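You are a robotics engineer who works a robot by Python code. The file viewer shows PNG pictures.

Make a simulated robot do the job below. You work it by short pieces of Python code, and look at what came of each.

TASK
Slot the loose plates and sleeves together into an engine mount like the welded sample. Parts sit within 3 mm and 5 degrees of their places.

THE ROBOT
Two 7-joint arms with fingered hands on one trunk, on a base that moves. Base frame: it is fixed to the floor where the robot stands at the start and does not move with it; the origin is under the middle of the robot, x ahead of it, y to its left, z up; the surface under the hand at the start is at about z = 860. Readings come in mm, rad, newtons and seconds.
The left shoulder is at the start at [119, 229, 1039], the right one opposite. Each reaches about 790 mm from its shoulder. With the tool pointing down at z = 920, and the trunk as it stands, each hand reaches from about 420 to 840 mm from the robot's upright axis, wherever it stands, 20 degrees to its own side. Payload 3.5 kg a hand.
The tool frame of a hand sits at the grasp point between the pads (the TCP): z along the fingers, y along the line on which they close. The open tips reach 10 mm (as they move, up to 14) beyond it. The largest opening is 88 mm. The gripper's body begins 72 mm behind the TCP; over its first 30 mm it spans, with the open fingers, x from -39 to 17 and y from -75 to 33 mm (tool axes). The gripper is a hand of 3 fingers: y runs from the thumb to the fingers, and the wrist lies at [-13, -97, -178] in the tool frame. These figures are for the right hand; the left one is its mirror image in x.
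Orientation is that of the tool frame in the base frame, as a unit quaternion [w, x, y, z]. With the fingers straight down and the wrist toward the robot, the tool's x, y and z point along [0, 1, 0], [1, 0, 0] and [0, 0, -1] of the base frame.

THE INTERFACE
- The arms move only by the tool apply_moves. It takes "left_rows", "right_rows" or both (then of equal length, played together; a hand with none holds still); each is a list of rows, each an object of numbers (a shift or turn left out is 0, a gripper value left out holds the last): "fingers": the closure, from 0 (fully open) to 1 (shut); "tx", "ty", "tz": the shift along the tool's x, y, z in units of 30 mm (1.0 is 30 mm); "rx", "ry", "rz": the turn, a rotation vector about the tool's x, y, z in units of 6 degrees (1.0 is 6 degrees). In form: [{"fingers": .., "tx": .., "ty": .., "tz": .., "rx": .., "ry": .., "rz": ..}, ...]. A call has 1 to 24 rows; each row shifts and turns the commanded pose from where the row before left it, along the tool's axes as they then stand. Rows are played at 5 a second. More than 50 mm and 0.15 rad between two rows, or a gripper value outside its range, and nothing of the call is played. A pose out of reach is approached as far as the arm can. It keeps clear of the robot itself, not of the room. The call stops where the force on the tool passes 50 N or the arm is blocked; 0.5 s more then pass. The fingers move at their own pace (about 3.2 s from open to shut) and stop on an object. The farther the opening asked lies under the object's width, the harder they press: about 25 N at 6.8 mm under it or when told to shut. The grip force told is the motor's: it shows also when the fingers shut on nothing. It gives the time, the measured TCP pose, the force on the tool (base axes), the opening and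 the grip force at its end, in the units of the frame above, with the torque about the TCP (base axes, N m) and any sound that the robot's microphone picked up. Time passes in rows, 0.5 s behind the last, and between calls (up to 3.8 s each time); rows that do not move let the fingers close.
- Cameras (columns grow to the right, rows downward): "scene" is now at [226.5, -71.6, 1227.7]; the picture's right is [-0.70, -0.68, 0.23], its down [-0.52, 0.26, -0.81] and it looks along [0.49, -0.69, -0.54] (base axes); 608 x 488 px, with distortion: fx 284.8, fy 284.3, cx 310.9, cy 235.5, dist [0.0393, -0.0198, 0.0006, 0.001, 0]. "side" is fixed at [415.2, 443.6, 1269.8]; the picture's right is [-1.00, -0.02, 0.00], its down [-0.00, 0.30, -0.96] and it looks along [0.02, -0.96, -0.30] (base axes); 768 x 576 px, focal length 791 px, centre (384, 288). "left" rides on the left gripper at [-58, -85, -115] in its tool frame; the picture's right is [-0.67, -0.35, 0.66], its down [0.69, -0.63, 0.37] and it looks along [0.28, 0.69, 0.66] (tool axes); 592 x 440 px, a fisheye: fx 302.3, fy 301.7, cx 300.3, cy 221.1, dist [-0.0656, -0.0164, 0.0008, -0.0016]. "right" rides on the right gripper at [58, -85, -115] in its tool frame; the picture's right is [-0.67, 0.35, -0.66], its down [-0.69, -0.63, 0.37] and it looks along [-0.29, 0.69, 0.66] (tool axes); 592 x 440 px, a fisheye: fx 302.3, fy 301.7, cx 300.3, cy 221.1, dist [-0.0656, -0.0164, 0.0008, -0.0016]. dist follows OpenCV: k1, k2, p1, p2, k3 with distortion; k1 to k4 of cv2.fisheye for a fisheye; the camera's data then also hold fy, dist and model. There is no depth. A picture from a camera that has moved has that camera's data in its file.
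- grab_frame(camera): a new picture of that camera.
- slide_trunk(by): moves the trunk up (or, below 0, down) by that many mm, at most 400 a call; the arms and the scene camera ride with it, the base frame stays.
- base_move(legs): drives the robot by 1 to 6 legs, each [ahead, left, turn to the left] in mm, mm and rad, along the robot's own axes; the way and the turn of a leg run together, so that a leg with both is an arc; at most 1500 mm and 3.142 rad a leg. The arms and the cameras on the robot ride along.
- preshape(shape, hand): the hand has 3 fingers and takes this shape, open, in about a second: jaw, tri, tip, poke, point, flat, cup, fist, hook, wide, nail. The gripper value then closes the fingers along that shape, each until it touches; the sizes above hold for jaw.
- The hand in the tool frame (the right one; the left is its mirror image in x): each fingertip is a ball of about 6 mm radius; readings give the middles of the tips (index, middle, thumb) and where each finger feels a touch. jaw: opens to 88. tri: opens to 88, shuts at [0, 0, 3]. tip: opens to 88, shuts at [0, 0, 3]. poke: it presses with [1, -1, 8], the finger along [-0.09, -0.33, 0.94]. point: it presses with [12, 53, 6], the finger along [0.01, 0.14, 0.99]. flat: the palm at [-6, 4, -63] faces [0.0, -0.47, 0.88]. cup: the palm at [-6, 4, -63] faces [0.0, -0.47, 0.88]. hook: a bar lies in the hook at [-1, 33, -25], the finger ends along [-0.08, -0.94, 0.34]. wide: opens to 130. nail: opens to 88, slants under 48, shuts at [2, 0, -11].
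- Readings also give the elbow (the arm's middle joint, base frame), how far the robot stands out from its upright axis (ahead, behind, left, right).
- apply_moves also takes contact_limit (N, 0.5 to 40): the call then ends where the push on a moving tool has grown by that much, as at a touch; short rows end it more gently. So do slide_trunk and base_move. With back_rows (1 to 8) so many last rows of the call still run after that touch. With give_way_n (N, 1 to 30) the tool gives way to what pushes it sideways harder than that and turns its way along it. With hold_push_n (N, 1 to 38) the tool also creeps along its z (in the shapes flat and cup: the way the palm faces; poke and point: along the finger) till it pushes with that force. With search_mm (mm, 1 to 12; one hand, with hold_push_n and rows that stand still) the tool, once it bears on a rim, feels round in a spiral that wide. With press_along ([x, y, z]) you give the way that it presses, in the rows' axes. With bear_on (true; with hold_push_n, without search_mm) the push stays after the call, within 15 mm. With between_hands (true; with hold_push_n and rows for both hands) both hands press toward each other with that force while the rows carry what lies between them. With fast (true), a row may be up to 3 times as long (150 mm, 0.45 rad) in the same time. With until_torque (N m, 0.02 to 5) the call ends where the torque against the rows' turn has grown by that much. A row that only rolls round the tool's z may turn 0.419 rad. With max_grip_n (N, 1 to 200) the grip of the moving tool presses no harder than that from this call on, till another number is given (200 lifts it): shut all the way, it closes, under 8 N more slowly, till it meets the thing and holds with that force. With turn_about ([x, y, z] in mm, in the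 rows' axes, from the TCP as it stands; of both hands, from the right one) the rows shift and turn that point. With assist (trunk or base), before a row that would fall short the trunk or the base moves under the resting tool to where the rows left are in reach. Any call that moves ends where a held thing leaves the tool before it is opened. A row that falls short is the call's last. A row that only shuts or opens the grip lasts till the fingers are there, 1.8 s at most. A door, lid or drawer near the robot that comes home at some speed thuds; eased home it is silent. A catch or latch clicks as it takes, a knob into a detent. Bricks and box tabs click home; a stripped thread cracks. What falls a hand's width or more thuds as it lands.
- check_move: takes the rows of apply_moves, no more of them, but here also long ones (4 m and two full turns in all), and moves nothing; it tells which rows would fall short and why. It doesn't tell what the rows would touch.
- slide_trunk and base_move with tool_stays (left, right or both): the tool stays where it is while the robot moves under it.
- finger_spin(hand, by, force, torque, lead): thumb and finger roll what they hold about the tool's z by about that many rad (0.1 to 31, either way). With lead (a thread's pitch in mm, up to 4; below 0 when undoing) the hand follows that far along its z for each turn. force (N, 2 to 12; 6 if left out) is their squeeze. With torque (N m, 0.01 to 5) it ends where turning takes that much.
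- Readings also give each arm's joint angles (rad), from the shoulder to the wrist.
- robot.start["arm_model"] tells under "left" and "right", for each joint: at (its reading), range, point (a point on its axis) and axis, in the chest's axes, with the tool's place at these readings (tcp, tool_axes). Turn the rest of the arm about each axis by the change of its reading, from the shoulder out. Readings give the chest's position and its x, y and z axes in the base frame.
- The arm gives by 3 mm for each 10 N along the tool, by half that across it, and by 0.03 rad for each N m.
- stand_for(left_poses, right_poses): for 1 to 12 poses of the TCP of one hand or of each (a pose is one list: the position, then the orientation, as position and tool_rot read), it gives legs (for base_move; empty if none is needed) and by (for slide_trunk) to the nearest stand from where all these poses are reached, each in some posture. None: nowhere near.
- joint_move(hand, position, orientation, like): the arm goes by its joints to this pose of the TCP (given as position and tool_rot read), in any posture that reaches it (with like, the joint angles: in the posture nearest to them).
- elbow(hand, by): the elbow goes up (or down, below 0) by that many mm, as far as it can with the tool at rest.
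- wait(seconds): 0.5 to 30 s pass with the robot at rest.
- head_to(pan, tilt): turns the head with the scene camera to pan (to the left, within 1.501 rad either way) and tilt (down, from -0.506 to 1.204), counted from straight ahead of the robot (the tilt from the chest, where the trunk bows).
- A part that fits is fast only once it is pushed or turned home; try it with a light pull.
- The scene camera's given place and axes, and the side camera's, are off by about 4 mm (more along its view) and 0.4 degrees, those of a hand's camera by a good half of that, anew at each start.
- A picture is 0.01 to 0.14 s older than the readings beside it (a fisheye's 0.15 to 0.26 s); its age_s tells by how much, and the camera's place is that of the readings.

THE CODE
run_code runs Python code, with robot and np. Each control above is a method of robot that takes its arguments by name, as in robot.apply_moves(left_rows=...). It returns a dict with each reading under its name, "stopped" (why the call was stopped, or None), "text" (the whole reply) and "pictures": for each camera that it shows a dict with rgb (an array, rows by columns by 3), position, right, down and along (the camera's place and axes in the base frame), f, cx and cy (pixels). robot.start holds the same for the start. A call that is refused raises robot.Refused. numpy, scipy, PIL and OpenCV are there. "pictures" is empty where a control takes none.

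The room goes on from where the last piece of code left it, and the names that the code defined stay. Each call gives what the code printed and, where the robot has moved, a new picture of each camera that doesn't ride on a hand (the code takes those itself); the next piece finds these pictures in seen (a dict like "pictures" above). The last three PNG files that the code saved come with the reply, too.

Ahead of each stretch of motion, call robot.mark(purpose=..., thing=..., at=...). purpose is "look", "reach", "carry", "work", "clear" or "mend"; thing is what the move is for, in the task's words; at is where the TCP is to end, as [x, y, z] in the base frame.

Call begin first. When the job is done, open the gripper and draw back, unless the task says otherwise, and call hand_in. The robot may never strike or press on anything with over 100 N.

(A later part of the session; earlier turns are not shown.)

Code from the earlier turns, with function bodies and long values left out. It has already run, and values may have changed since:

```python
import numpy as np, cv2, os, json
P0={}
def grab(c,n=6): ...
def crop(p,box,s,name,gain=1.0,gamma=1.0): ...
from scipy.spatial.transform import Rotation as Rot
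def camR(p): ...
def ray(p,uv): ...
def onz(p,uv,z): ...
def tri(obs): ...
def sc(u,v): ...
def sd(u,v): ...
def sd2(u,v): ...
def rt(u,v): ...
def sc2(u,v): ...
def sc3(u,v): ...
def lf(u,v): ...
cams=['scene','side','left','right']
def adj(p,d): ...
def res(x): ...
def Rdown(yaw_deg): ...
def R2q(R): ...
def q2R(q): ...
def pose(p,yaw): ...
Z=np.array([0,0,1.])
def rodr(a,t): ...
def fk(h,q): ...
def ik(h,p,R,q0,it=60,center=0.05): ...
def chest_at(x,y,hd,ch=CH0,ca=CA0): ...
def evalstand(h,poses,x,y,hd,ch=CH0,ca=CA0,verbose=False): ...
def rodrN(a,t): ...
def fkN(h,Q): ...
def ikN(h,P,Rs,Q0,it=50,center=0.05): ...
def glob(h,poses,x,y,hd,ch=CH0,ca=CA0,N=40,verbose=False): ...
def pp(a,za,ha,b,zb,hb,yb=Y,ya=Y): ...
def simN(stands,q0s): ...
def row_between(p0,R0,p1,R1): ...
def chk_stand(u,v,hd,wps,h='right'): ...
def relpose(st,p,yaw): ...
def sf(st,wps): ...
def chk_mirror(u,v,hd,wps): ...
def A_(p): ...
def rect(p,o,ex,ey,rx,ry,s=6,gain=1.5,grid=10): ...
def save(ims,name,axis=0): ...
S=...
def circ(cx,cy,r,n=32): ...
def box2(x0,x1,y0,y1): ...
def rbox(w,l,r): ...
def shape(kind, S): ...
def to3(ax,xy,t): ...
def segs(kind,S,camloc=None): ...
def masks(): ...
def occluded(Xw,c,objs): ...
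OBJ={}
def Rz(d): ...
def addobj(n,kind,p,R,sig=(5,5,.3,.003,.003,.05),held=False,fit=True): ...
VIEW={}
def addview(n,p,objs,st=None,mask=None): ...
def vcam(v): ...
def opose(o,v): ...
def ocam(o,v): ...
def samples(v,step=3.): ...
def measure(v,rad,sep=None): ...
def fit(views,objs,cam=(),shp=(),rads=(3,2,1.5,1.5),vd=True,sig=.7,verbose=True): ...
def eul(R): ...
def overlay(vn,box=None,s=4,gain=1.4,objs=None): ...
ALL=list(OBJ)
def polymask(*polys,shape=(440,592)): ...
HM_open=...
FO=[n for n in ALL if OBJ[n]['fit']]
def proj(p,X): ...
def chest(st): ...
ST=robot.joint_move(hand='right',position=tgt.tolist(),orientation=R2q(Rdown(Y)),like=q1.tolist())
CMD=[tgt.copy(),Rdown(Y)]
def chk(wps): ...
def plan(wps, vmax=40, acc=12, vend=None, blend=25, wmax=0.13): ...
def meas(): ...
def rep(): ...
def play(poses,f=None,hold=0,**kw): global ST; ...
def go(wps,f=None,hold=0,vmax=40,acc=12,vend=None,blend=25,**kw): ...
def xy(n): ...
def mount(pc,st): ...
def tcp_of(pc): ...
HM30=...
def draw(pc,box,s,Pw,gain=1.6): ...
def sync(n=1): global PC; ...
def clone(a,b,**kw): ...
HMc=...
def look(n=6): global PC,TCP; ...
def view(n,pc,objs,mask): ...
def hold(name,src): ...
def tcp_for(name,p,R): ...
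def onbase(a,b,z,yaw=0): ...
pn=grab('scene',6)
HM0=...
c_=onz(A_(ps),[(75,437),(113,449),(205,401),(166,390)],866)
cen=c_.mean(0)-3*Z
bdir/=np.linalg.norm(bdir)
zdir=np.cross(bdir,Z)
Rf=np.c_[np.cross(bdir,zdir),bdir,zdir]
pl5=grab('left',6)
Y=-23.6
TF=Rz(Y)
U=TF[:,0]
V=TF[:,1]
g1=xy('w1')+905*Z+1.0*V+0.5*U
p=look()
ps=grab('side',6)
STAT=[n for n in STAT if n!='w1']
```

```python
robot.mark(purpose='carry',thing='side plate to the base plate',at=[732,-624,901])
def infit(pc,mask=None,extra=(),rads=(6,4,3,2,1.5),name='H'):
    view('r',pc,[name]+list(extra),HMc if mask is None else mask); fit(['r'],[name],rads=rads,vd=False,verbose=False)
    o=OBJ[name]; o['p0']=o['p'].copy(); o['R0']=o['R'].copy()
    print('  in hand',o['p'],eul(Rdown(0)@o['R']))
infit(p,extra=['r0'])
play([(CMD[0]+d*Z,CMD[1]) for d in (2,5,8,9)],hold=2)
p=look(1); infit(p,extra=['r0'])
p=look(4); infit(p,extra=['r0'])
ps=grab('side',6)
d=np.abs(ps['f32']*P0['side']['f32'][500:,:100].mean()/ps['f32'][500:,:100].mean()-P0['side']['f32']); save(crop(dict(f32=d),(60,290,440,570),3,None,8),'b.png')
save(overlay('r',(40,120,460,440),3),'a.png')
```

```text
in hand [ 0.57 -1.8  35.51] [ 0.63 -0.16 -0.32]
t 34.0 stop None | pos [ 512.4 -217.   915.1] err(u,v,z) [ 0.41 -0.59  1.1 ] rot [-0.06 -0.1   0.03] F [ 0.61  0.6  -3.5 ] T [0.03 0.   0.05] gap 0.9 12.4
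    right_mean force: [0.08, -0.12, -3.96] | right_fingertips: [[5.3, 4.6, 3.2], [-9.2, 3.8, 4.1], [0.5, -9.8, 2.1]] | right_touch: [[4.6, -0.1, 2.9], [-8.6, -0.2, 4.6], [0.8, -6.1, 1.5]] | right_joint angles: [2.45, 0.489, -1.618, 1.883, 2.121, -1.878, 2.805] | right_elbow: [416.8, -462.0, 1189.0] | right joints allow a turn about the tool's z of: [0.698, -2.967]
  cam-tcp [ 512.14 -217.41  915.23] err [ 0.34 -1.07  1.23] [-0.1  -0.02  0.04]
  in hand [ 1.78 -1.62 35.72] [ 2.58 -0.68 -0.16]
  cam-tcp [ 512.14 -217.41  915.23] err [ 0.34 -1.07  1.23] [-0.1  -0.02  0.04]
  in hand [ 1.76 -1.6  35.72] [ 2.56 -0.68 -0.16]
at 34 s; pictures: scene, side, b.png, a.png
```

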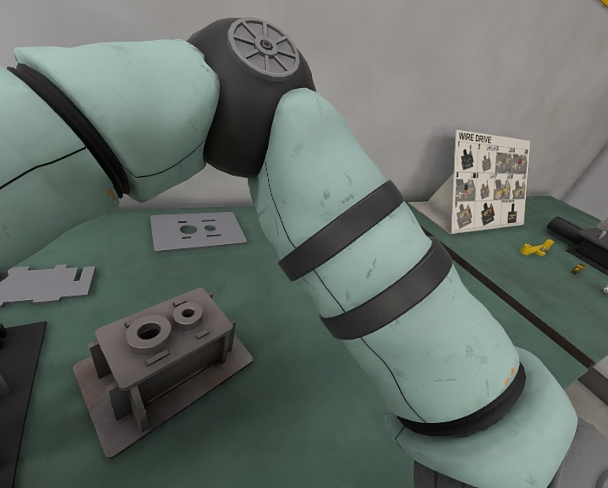

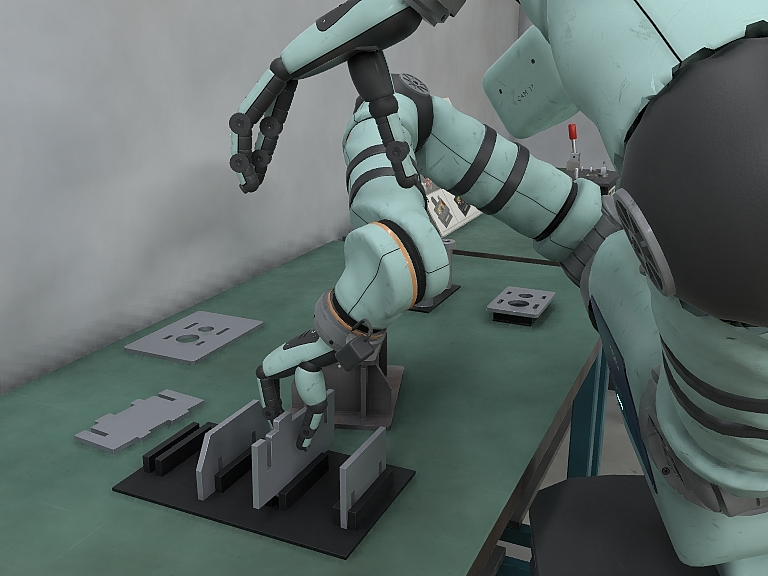

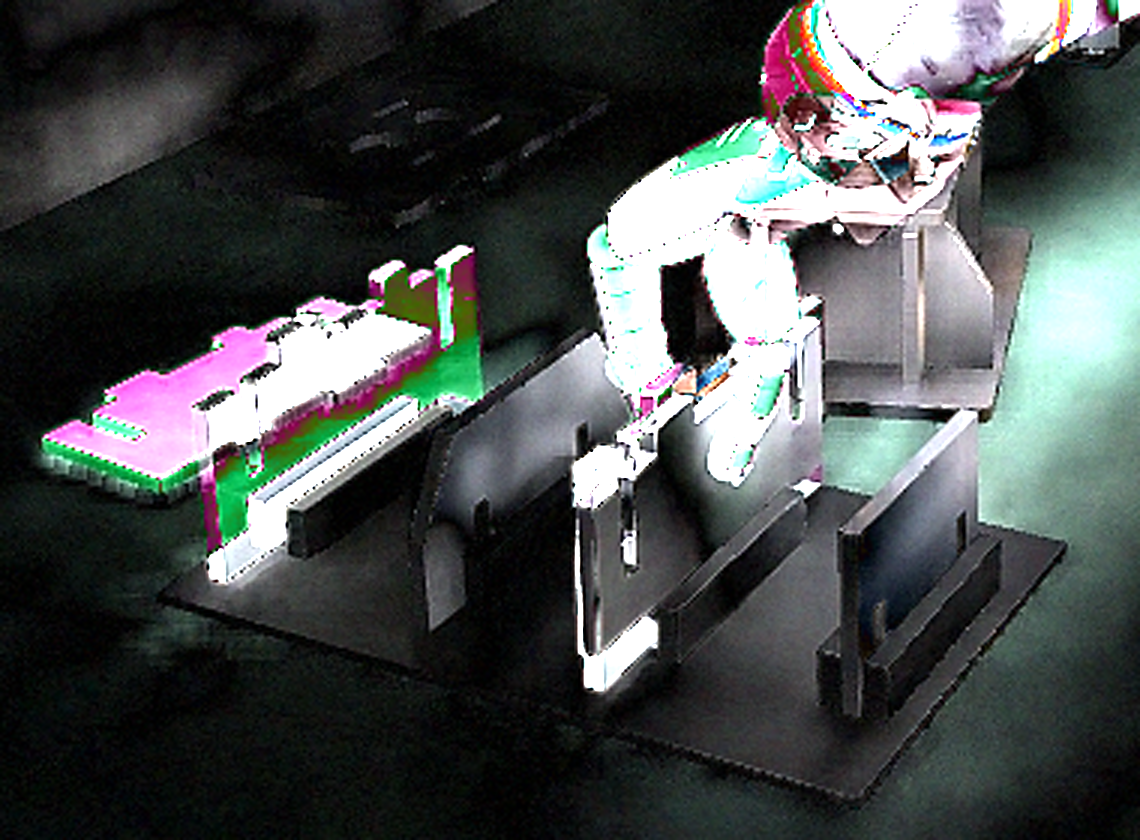

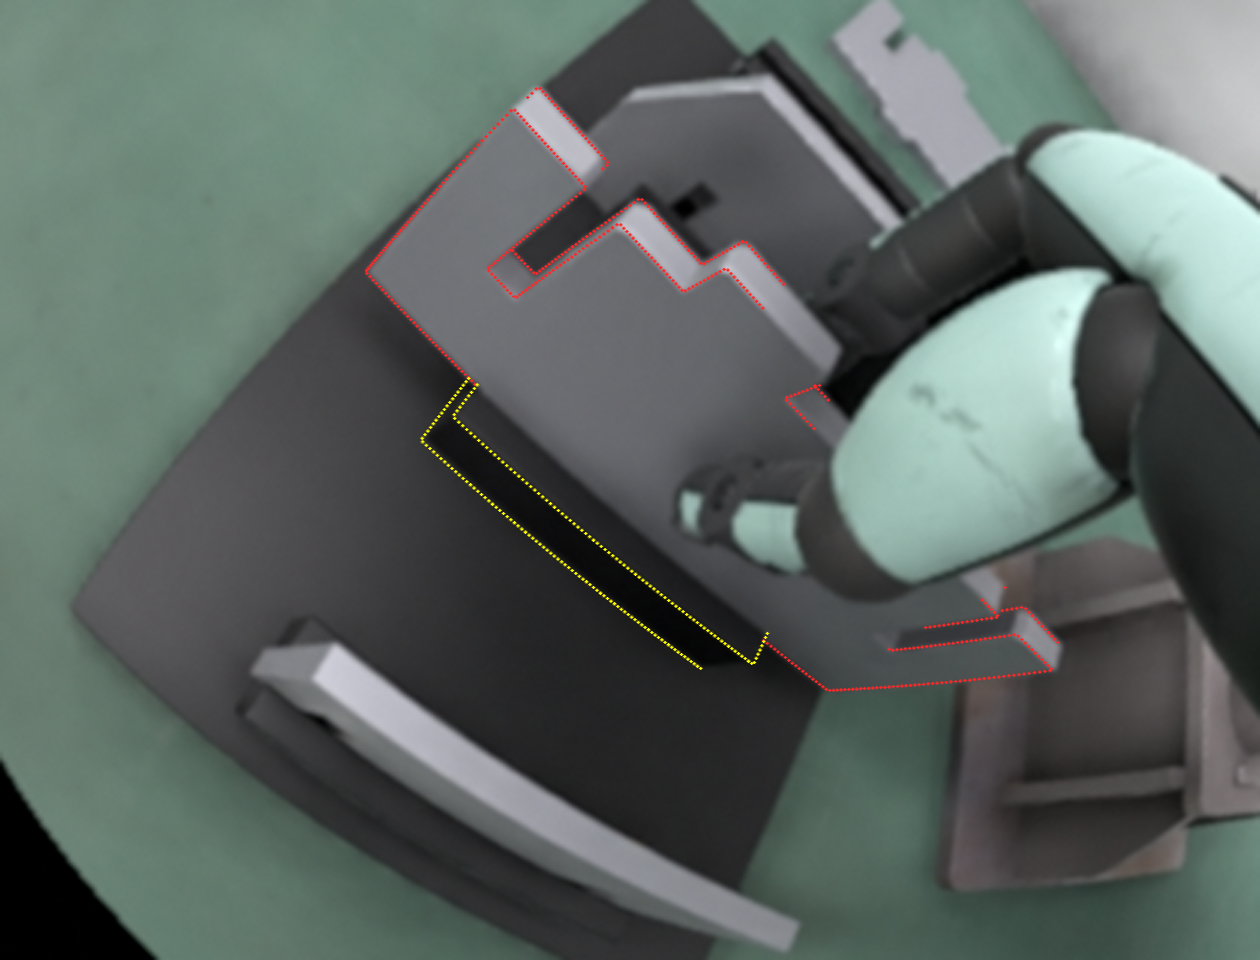

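```python
play([(CMD[0]+d*Z,CMD[1]) for d in (1,2,3,4)],hold=6)
p=look(4); infit(p,extra=['r0'])
```

```text
t 36.1 stop None | pos [ 511.8 -217.2  918.5] err(u,v,z) [-0.05 -1.01  0.5 ] rot [-0.06 -0.1   0.03] F [-0.14 -0.17 -3.4 ] T [ 0.03 -0.03  0.  ] gap 0.1 11.8
    right_mean force: [0.69, -0.16, -3.88] | right_fingertips: [[5.6, 4.1, 4.9], [-7.0, 3.9, 4.6], [-0.3, -9.4, 2.7]] | right_touch: [[6.4, 1.1, 4.0], [-8.3, 1.0, 4.0], [0.2, -5.0, 2.0]] | right_joint angles: [2.457, 0.492, -1.616, 1.885, 2.129, -1.88, 2.803] | right_elbow: [415.2, -463.3, 1191.0] | right joints allow a turn about the tool's z of: [0.698, -2.967]
  cam-tcp [ 511.72 -216.87  918.84] err [-0.26 -0.75  0.84] [-0.15  0.01  0.16]
  in hand [ 1.51 -1.32 36.3 ] [ 1.59 -0.77  0.2 ]
at 36 s; pictures: scene, side
```

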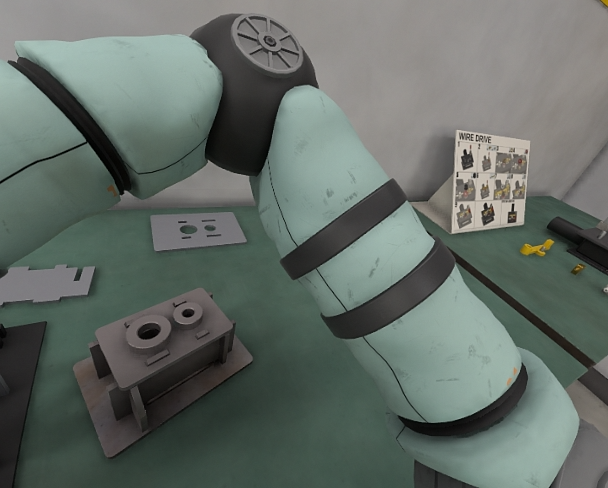

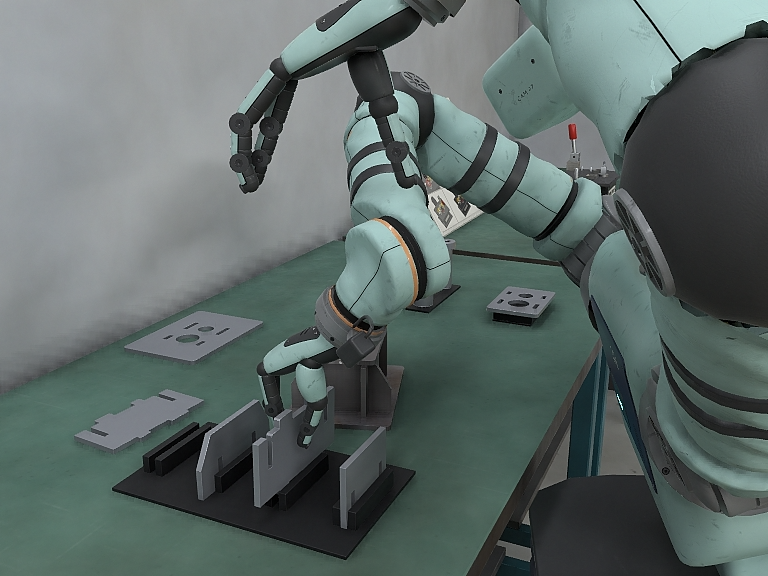

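```python
for i in range(2):
    ST=robot.wait(seconds=1.5); rep()
    p=look(3); infit(p,extra=['r0'])
```

```text
t 37.6 stop None | pos [ 511.9 -217.3  918.5] err(u,v,z) [ 0.08 -1.06  0.5 ] rot [-0.06 -0.1   0.03] F [-0.04  0.09 -4.3 ] T [-0.02 -0.01  0.01] gap 0.1 11.8
    right_mean force: [0.83, -0.39, -3.53] | right_fingertips: [[5.6, 4.1, 4.9], [-7.0, 3.9, 4.6], [-0.3, -9.4, 2.7]] | right_touch: [[5.4, 1.1, 4.3], [-8.5, 1.5, 4.3], [-0.7, -5.0, 1.7]] | right_joint angles: [2.457, 0.492, -1.616, 1.885, 2.129, -1.88, 2.803] | right_elbow: [415.2, -463.3, 1191.0]
  cam-tcp [ 511.71 -216.87  918.74] err [-0.27 -0.75  0.74] [-0.15  0.01  0.16]
  in hand [ 1.48 -1.34 36.33] [ 1.57 -0.72  0.18]
t 39.1 stop None | pos [ 511.8 -217.3  918.5] err(u,v,z) [-0.01 -1.1   0.5 ] rot [-0.06 -0.1   0.03] F [ 0.09  0.04 -4.3 ] T [ 0.01 -0.02  0.01] gap 0.1 11.6
    right_mean force: [0.45, -0.14, -3.91] | right_fingertips: [[3.9, 3.8, 3.6], [-7.0, 3.9, 4.6], [-0.3, -9.4, 2.7]] | right_touch: [[3.7, 0.6, 3.8], [-8.2, 0.5, 3.3], [0.2, -6.1, 2.8]] | right_joint angles: [2.457, 0.492, -1.614, 1.885, 2.129, -1.88, 2.803] | right_elbow: [415.2, -463.3, 1191.0]
  cam-tcp [ 511.64 -216.94  918.73] err [-0.3  -0.84  0.73] [-0.15  0.02  0.19]
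  in hand [ 1.34 -0.94 36.28] [ 1.52 -1.46 -0.31]
at 39 s; pictures: scene, side
```

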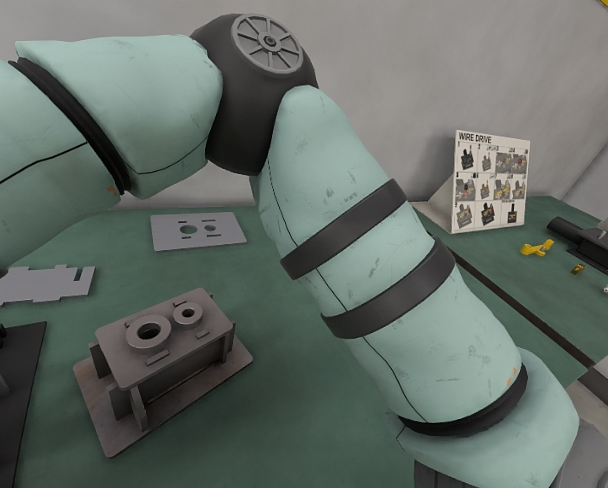

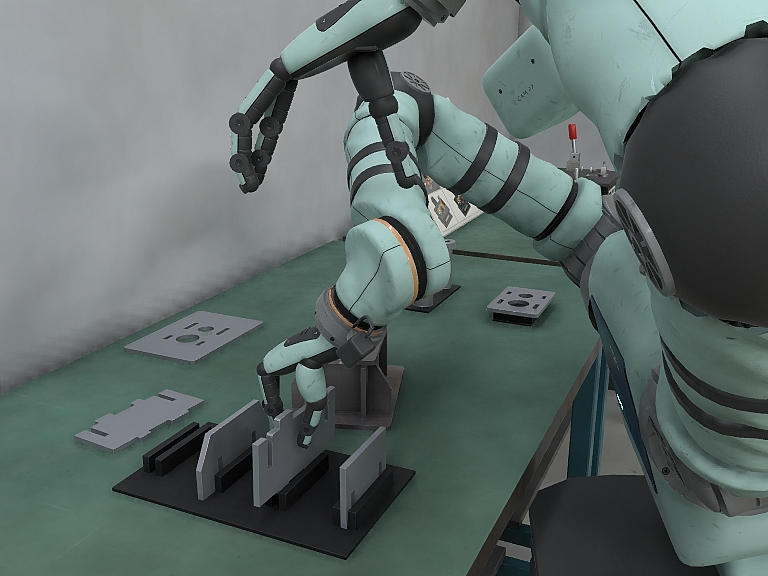

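```python
play([],hold=6,max_grip_n=8)
p=look(3); infit(p,extra=['r0'])
ST=robot.wait(seconds=2); rep()
p=look(3); infit(p,extra=['r0'])
```

```text
t 40.5 stop None | pos [ 511.7 -217.3  918.4] err(u,v,z) [-0.11 -1.14  0.4 ] rot [0.   0.   0.19] F [-0.22  0.01 -3.5 ] T [-0.01  0.03  0.02] gap 0.0 8.0
    right_mean force: [0.38, 0.01, -3.84] | right_fingertips: [[4.8, 4.0, 3.4], [-8.8, 4.1, 3.8], [-0.1, -10.1, 3.1]] | right_touch: [[5.8, 0.2, 4.2], [-8.6, 0.3, 4.3], [-0.6, -5.8, 1.9]] | right_joint angles: [2.457, 0.492, -1.614, 1.885, 2.129, -1.88, 2.801] | right_elbow: [415.2, -463.3, 1191.0] | right joints allow a turn about the tool's z of: [0.698, -2.967]
  cam-tcp [ 511.56 -217.    918.7 ] err [-0.36 -0.93  0.7 ] [-0.14  0.03  0.2 ]
  in hand [ 0.68 -0.66 36.24] [ 0.86 -2.25 -0.66]
t 42.5 stop None | pos [ 511.8 -217.3  918.5] err(u,v,z) [-0.01 -1.1   0.5 ] rot [0.   0.   0.19] F [ 0.61 -0.39 -4.1 ] T [-0.02 -0.05  0.01] gap 0.0 7.9
    right_mean force: [0.32, -0.33, -4.0] | right_fingertips: [[4.8, 4.0, 3.4], [-8.8, 4.1, 3.8], [-0.1, -10.1, 3.1]] | right_touch: [[6.4, -0.1, 3.9], [-8.6, 0.3, 3.6], [0.2, -5.5, 1.5]] | right_joint angles: [2.457, 0.492, -1.614, 1.885, 2.129, -1.88, 2.803] | right_elbow: [415.2, -463.3, 1191.0]
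  cam-tcp [ 511.64 -216.92  918.71] err [-0.31 -0.82  0.71] [-0.15  0.03  0.2 ]
  in hand [ 0.77 -0.65 36.28] [ 0.71 -2.2  -0.63]
at 43 s; pictures: scene, side
```

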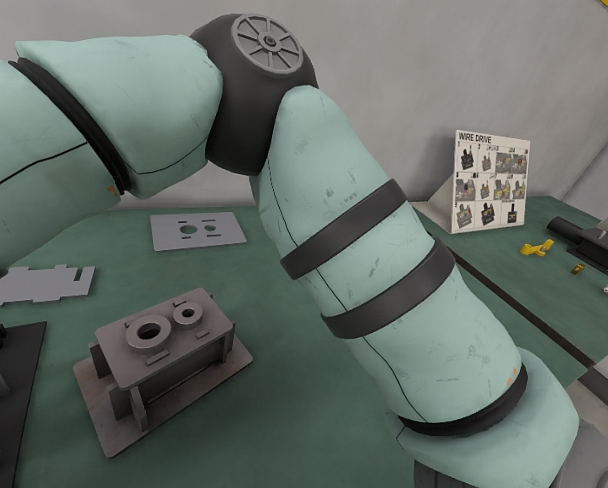

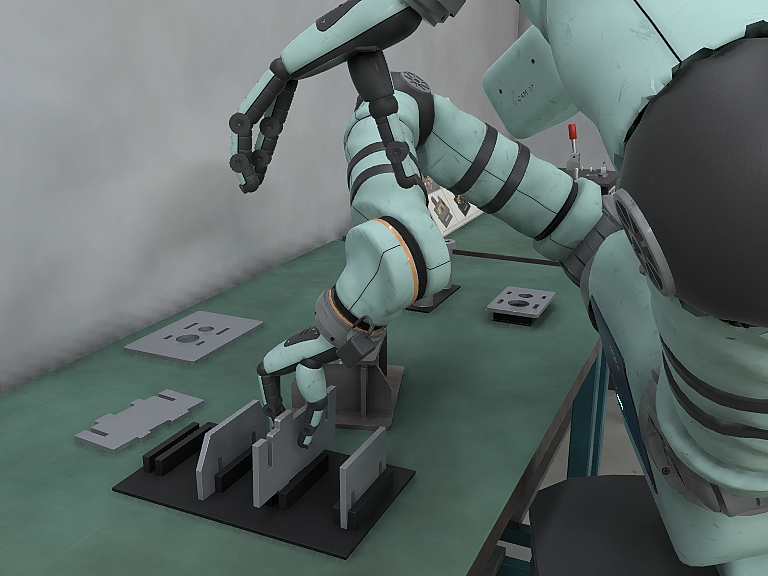

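```python
play([(CMD[0]+d*Z,CMD[1]) for d in (2,5,8,10)],hold=2)
p=look(4); infit(p,extra=['r0'])
save(overlay('r',(40,120,460,440),3),'a.png')
```

```text
t 43.8 stop None | pos [ 512.2 -216.9  928.1] err(u,v,z) [ 0.19 -0.58  0.1 ] rot [-0.19  0.13  0.19] F [-0.04  0.09 -3.9 ] T [-0.01 -0.02  0.  ] gap 0.0 8.1
    right_mean force: [-0.4, 0.02, -3.67] | right_fingertips: [[4.7, 5.1, 4.1], [-8.5, 3.3, 3.2], [1.4, -9.2, 2.7]] | right_touch: [[5.8, 1.6, 3.8], [-9.1, -0.9, 3.3], [-0.3, -4.6, 3.2]] | right_joint angles: [2.475, 0.499, -1.607, 1.871, 2.154, -1.887, 2.784] | right_elbow: [411.4, -464.6, 1198.6] | right joints allow a turn about the tool's z of: [0.698, -2.967]
  cam-tcp [ 512.08 -215.74  928.1 ] err [-0.38  0.44  0.1 ] [-0.13  0.09  0.09]
  in hand [ 0.57 -0.07 39.56] [-0.04 -1.41 -2.93]
at 44 s; pictures: scene, side, a.png
```

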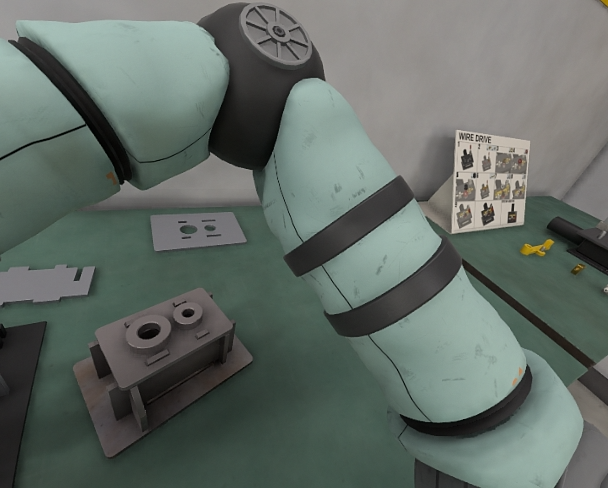

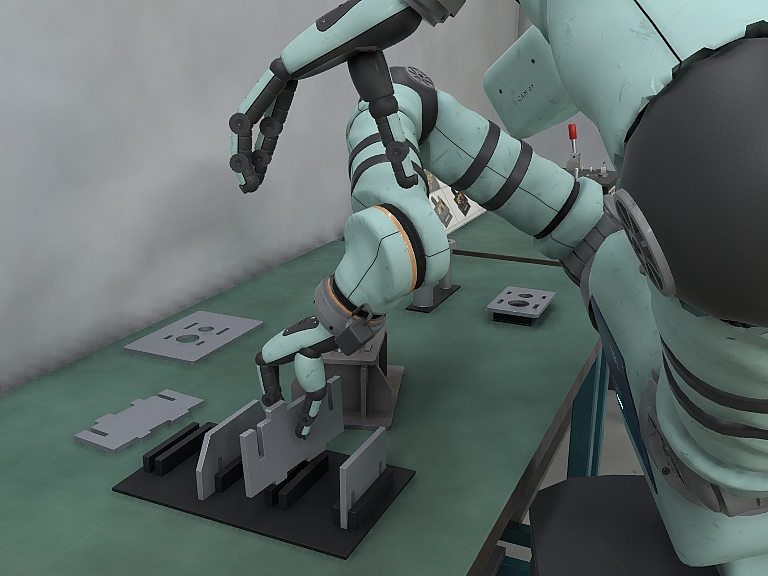

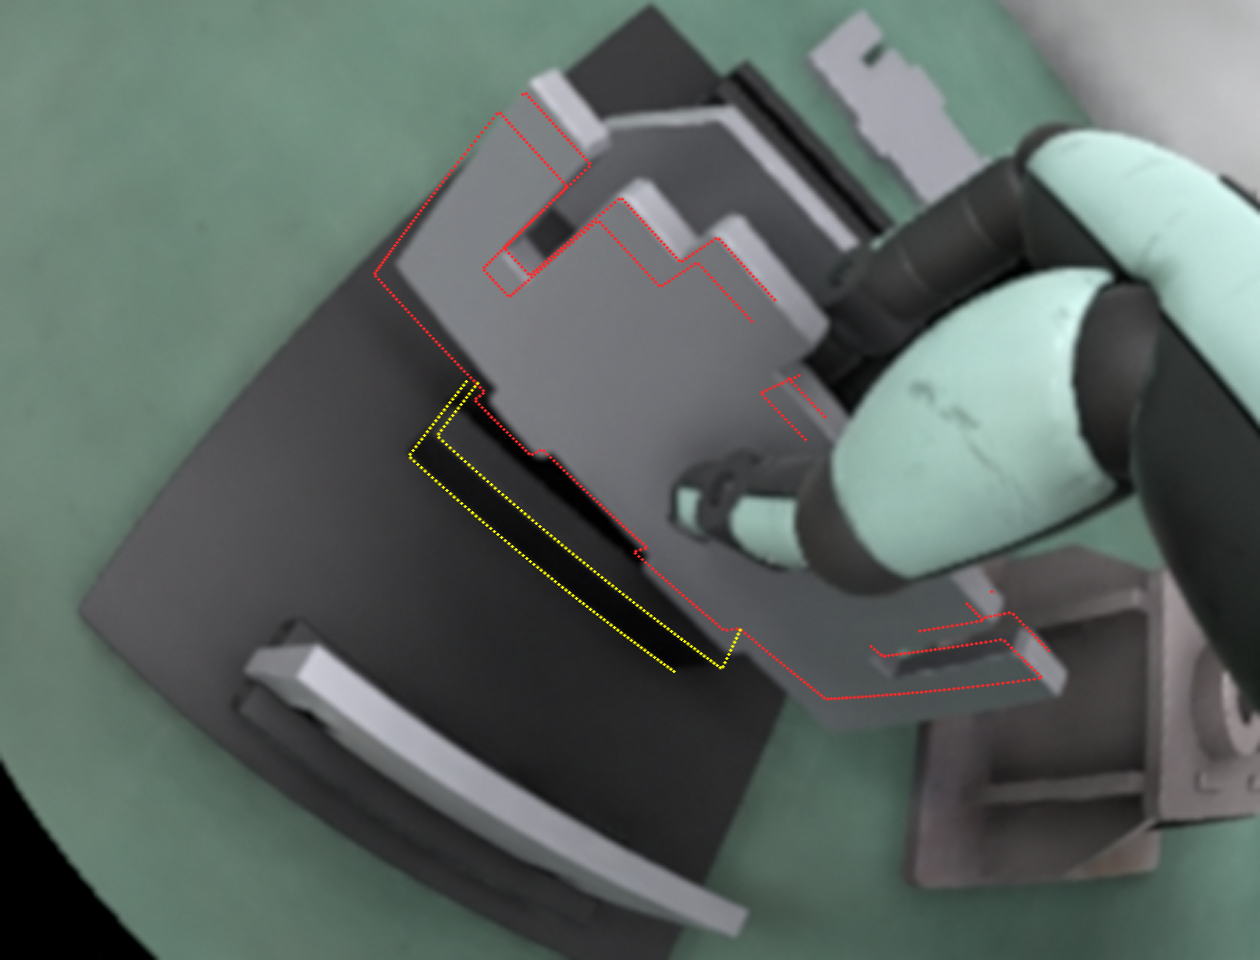

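```python
def score(vn,name):
    v=VIEW[vn]; m=measure(v,1.5).get(name); o=OBJ[name]
    if m is None or not len(m['ei']): return 0
    p,R=opose(o,v); A,Bq=segs(o['kind'],S,m['cl']); X=(A[m['ei']]+(Bq-A)[m['ei']]*m['fr'][:,None])@R.T+p
    r=((proj(ocam(o,v),X)-m['m'])*m['nr']).sum(1); return float((m['w']*np.exp(-(r/.5)**2)).sum())
def refit(vn,name,starts,rads=(5,3,2,1.5)):
    o=OBJ[name]; p0,R0=o['p'].copy(),o['R'].copy(); best=None; piv=np.array([0,-2,3.]) if o['held'] else p0
    for rv in starts:
        dR=Rot.from_rotvec(np.radians(rv)).as_matrix(); o['p']=piv+dR@(p0-piv); o['R']=dR@R0; o['p0']=o['p'].copy(); o['R0']=o['R'].copy()
        fit([vn],[name],rads=rads,vd=False,verbose=False); s=score(vn,name)
        if best is None or s>best[0]: best=(s,o['p'].copy(),o['R'].copy())
    o['p'],o['R']=best[1:]; o['p0']=o['p'].copy(); o['R0']=o['R'].copy(); return best[0]
def infit(pc,mask=None,extra=(),name='H',wide=False):
    view('r',pc,[name]+list(extra),HMc if mask is None else mask)
    st=[(a,b,c) for a in(-8,0,8) for b in (-5,0,5) for c in(-8,-4,0,4,8)] if wide else [(0,0,0),(0,0,3),(0,0,-3),(5,0,0),(-5,0,0)]
    s=refit('r',name,st); o=OBJ[name]
    print('  in hand',o['p'],eul(Rdown(0)@o['R']),'score',round(s))
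infit(p,extra=['r0'],wide=True)
save(overlay('r',(40,120,460,440),3),'a.png')
p=look(4); infit(p,extra=['r0'])
```

```text
in hand [-0.67 -2.61 36.51] [-2.36  1.62 -8.9 ] score 141
  cam-tcp [ 512.08 -215.74  928.1 ] err [-0.38  0.44  0.1 ] [-0.13  0.09  0.09]
  in hand [-0.68 -2.62 36.49] [-2.38  1.62 -8.9 ] score 143
at 44 s; pictures: a.png
```

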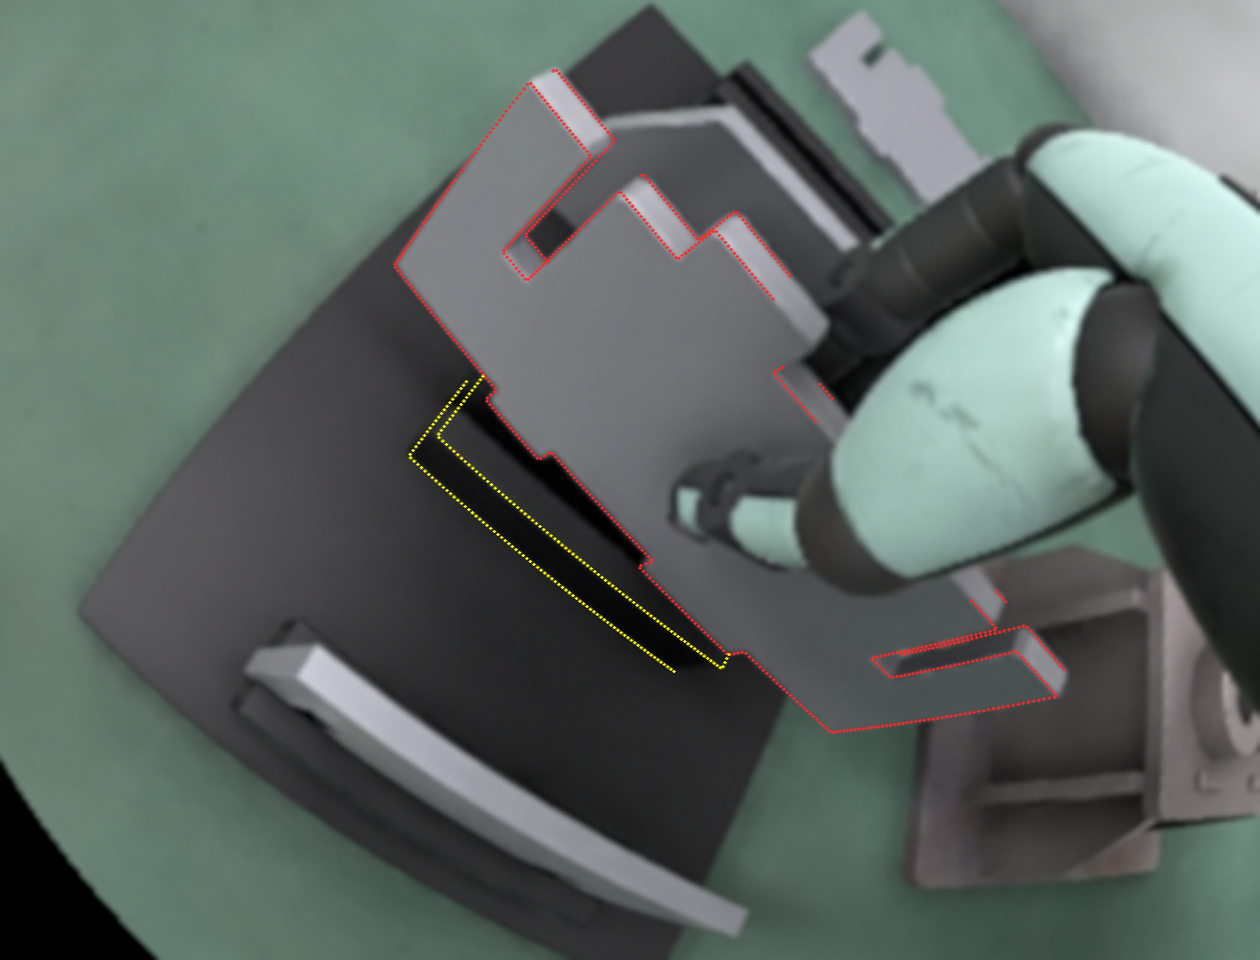

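```python
go([(CMD[0]+25*Z,Y+4)],vmax=6,acc=2,vend=2)
p=look(3); infit(p)
```

```text
t 45.7 stop None | pos [ 512.9 -215.9  954.1] err(u,v,z) [0.43 0.62 1.1 ] rot [-0.22 -0.14  0.22] F [-0.26  0.1  -4.1 ] T [-0.03 -0.03  0.  ] gap 0.4 8.0
    right_fingertips: [[4.7, 5.1, 4.1], [-9.8, 2.8, 2.6], [0.2, -9.2, 2.1]] | right_touch: [[6.2, 1.6, 4.2], [-9.6, -0.1, 3.0], [0.2, -5.5, 1.7]] | right_joint angles: [2.494, 0.541, -1.562, 1.869, 2.168, -1.897, 2.69] | right_elbow: [413.0, -474.7, 1205.9] | right joints allow a turn about the tool's z of: [0.698, -2.793]
  cam-tcp [ 511.64 -215.56  954.38] err [-0.85  0.43  1.38] [-0.25 -0.1   0.06]
  in hand [-0.88 -3.75 36.34] [-1.84  4.04 -7.76] score 149
at 46 s; pictures: scene, side
```

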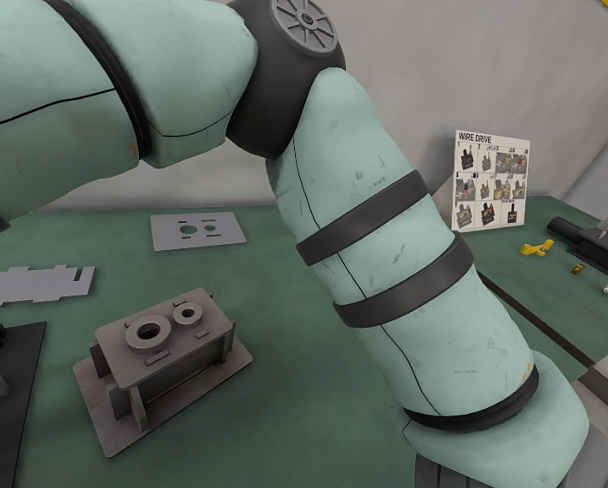

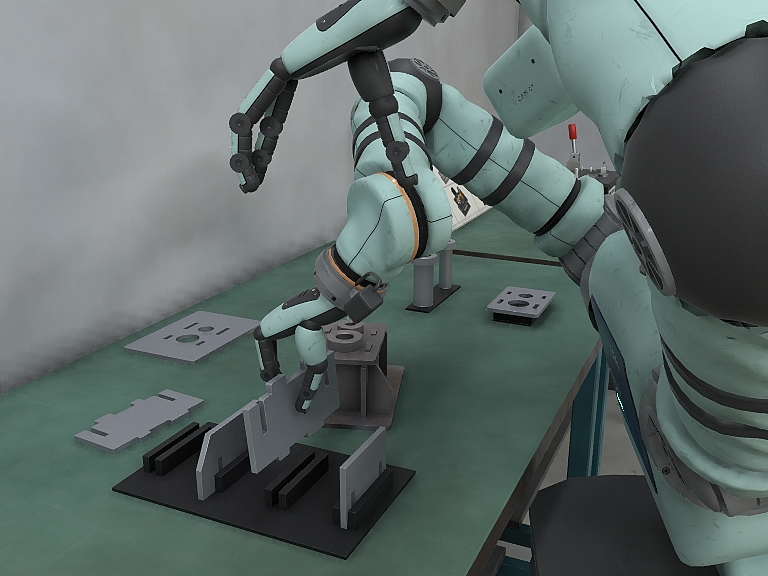

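```python
def uvz(u,v,z): return u*U+v*V+z*Z
pt,Rt=tcp_for('H',*onbase(28.1,0,0)); print(pt,eul(Rt@Rdown(0).T))
wps=[(CMD[0]*[1,1,0]+990*Z,CMD[1]),(uvz(700,-35,990),Rt),(pt+40*Z,Rt),(pt+16*Z,Rt)]
print(chk(wps))
poses=plan(wps,vmax=24,acc=4,vend=3,blend=25); print(len(poses))
play(poses,hold=2)
p=look(6); infit(p,wide=True)
save(overlay('r',(40,100,500,440),3),'a.png')
```

```text
[ 732.52 -626.16  902.8 ] [  1.28  -4.25 -15.93]
every row is in reach
29
t 53.0 stop None | pos [ 731.8 -625.4  920.2] err(u,v,z) [-0.96  0.41  1.4 ] rot [-0.08  0.15  0.11] F [-0.4   0.15 -3.6 ] T [ 0.   -0.01  0.  ] gap 0.4 8.1
    right_mean force: [-0.06, -0.08, -3.84] | right_fingertips: [[3.9, 4.4, 2.6], [-9.7, 3.1, 3.3], [-0.7, -9.6, 1.7]] | right_touch: [[5.4, 1.3, 3.4], [-9.7, 0.2, 3.4], [-2.3, -6.8, 2.9]] | right_joint angles: [1.773, 1.304, -1.269, 1.457, 1.583, -1.302, 1.237] | right_elbow: [351.3, -718.3, 1072.2] | right joints allow a turn about the tool's z of: [1.571, -1.396]
  cam-tcp [ 731.19 -624.7   920.39] err [-1.8   0.81  1.58] [-0.13  0.11  0.22]
  in hand [-1.15 -3.59 36.71] [-1.05  3.55 -5.15] score 148
at 53 s; pictures: scene, side, a.png
```

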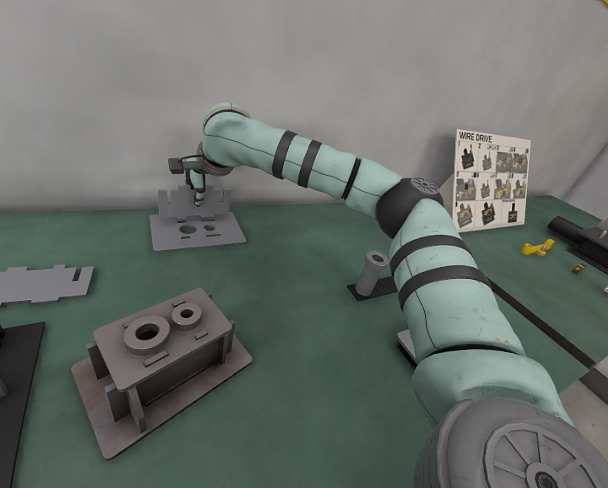

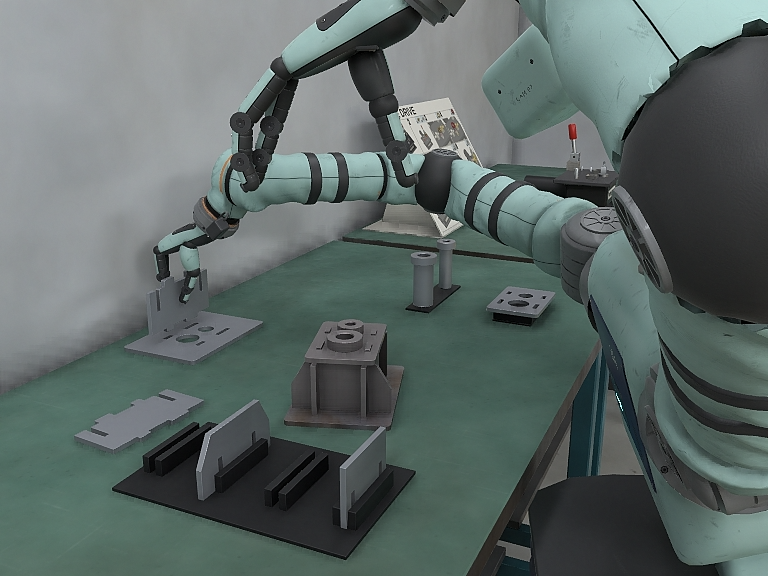

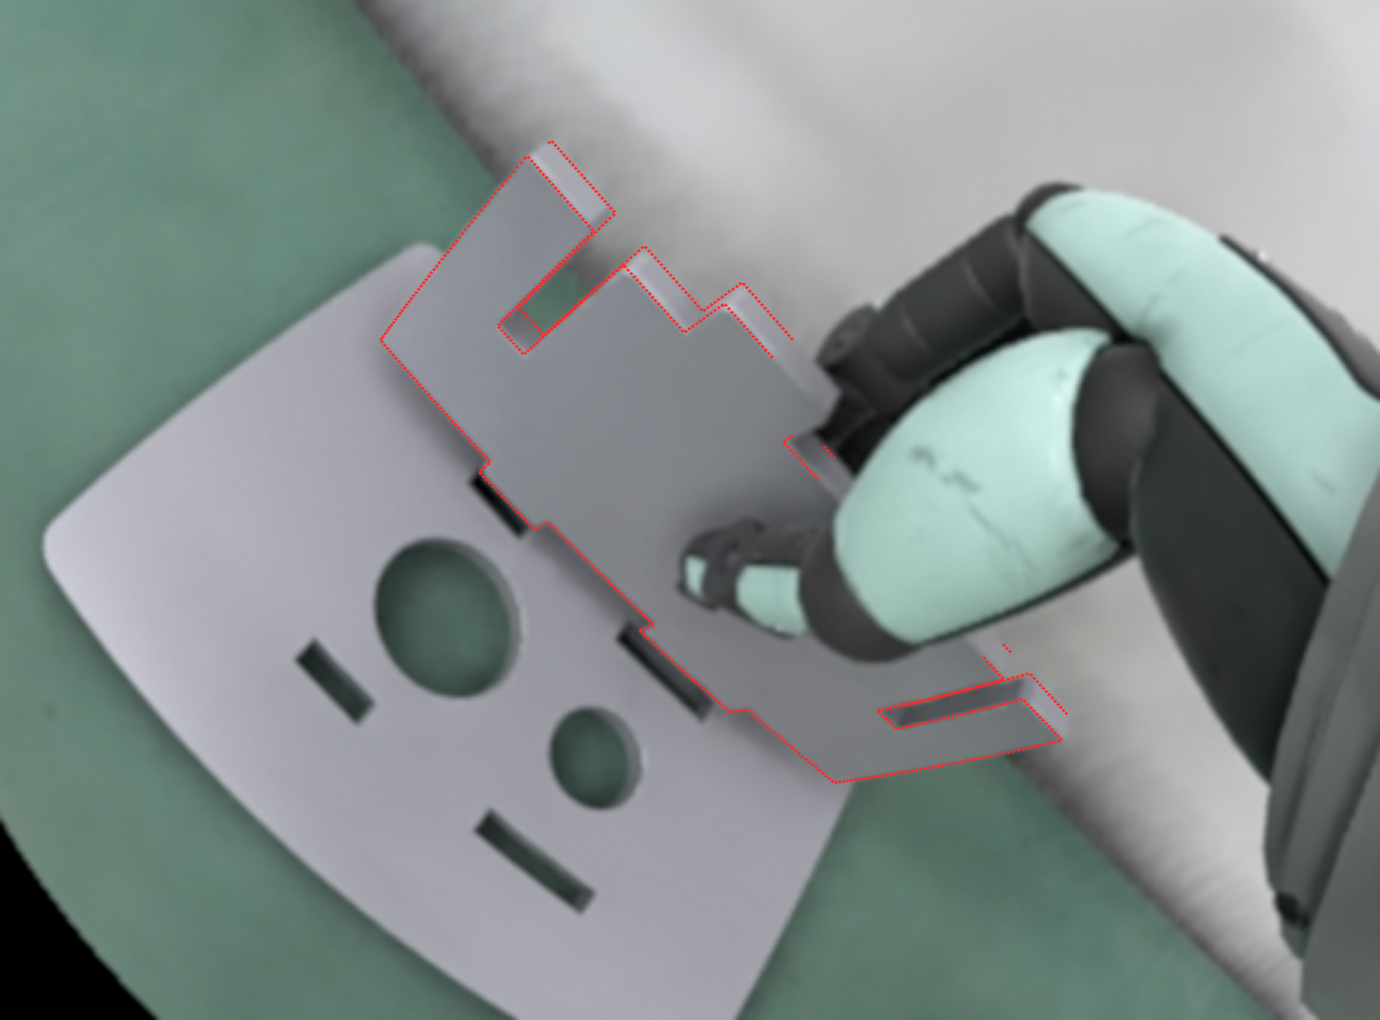

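```python
def hand_spheres(st):
    ti,tm,tt=np.array(st['right_fingertips']); o=(-tt[1]-7)/43
    def chain(pts): 
        pts=np.array(pts,float); return np.concatenate([np.linspace(a,b,6) for a,b in zip(pts[:-1],pts[1:])])
    sp=[chain([[*tt,7.5],[0,-16-28*o,-12-3*o,10],[3,-28-11*o,-43,13],[5,-26-5*o,-65,19],[5,-22,-85,17]])]
    for t_,x in((ti,1),(tm,-1)):
        o=(t_[1]-5)/44; sp.append(chain([[*t_,7.5],[t_[0]+2*x,16+38*o,-10-4*o,9],[t_[0]+4*x,26+28*o,-32-8*o,10],[12*x,25,-72,11]]))
    sp.append(chain([[0,10,-85,22],[0,-45,-120,26]]))
    return np.concatenate(sp)
_occl=occluded; CURH=[None]
def occluded(Xw,c,objs):
    oc=_occl(Xw,c,objs)
    if CURH[0] is not None:
        C,r=CURH[0]; d=c-Xw; L=np.linalg.norm(d,axis=1); d/=L[:,None]
        w=C[None]-Xw[:,None]; t=np.clip((w*d[:,None]).sum(2),0,L[:,None]); oc|=(np.linalg.norm(w-t[...,None]*d[:,None],axis=2)<r+.5).any(1)
    return oc
_samples=samples
def samples(v,step=3.):
    CURH[0]=v.get('hand'); out=_samples(v,step); CURH[0]=None; return out
HMp=polymask([(385,152),(460,170),(592,170),(592,440),(440,440),(415,292)])
def view(n,pc,objs,mask=None):
    addview(n,pc,objs,None,(HMp if pc['name']=='right' else None) if mask is None else mask); v=VIEW[n]; v['tp'],v['tR']=TCP
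    sp=hand_spheres(ST)
    if pc['name']!='right': sp=np.r_[sp,[[-8,-70,-145,48],[58,-88,-122,22],[-13,-97,-178,55]]]
    v['hand']=(sp[:,:3]@TCP[1].T+TCP[0],sp[:,3])
def infit(pc,mask=None,extra=(),name='H',wide=False):
    view('r',pc,[name]+list(extra),mask)
    st=[(a,b,c) for a in(-8,0,8) for b in (-5,0,5) for c in(-8,-4,0,4,8)] if wide else [(0,0,0),(0,0,3),(0,0,-3),(5,0,0),(-5,0,0)]
    s=refit('r',name,st); o=OBJ[name]
    print('  in hand',o['p'],eul(Rdown(0)@o['R']),'score',round(s))
def inbase(n):
    b=OBJ['base']; o=OBJ[n]; return (o['p']-b['p'])@b['R'],eul(b['R'].T@o['R'])
def rel(others=('base',),free=(),camsu=('side','scene'),wide=False,n=6,held=True,show=True):
    p=look(n); ob=list(others); fr=list(free)
    if held:
        infit(p,wide=wide,extra=[o for o in others]); o=OBJ['H']
        addobj('Hw',o['kind'],TCP[0]+TCP[1]@o['p'],TCP[1]@o['R'],(5,5,5,.1,.1,.1 if o['kind'] not in('big','small') else 1e-3)); ob+=['Hw']; fr+=['Hw']
    view('r',p,ob); VIEW['r']['sig']=np.r_[1.5,1.5,1.5,.006,.006,.006]; vs=['r']
    for c in camsu:
        view(c,grab(c,n),ob); VIEW[c]['sig']=np.r_[.5,.5,.5,.002,.002,.002]*(.2 if c=='side' else 1.5); vs.append(c)
    for f in free: OBJ[f]['p0']=OBJ[f]['p'].copy(); OBJ[f]['R0']=OBJ[f]['R'].copy()
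    fit(['r'],fr,rads=(3,2,1.5),verbose=False)
    for f in fr: print('  hand cam only',f,*inbase(f))
    fit(vs,fr,rads=(2,1.5,1.5),verbose=False)
    for f in fr: print('  all cams     ',f,*inbase(f))
    print('  view d',VIEW['r']['d'][:3],np.degrees(VIEW['r']['d'][3:]))
    if show: save(overlay('r',(40,100,500,440),3),'a.png'); save([overlay(c,s=6) for c in camsu],'b.png',1)
for k in('r','s'): VIEW.pop(k,None)
KEEP=list(VIEW)
rel()
```

```text
cam-tcp [ 731.19 -624.7   920.39] err [-1.8   0.81  1.58] [-0.13  0.11  0.22]
  in hand [-1.08 -3.62 36.44] [-0.93  3.36 -4.99] score 122
  hand cam only Hw [26.25  0.94 16.75] [ 0.58 -0.51  2.78]
  all cams      Hw [26.11  1.05 17.03] [ 0.77 -0.64  3.01]
  view d [-0.59 -0.24  0.31] [ 0.11  0.04 -0.08]
at 53 s; pictures: a.png, b.png
```

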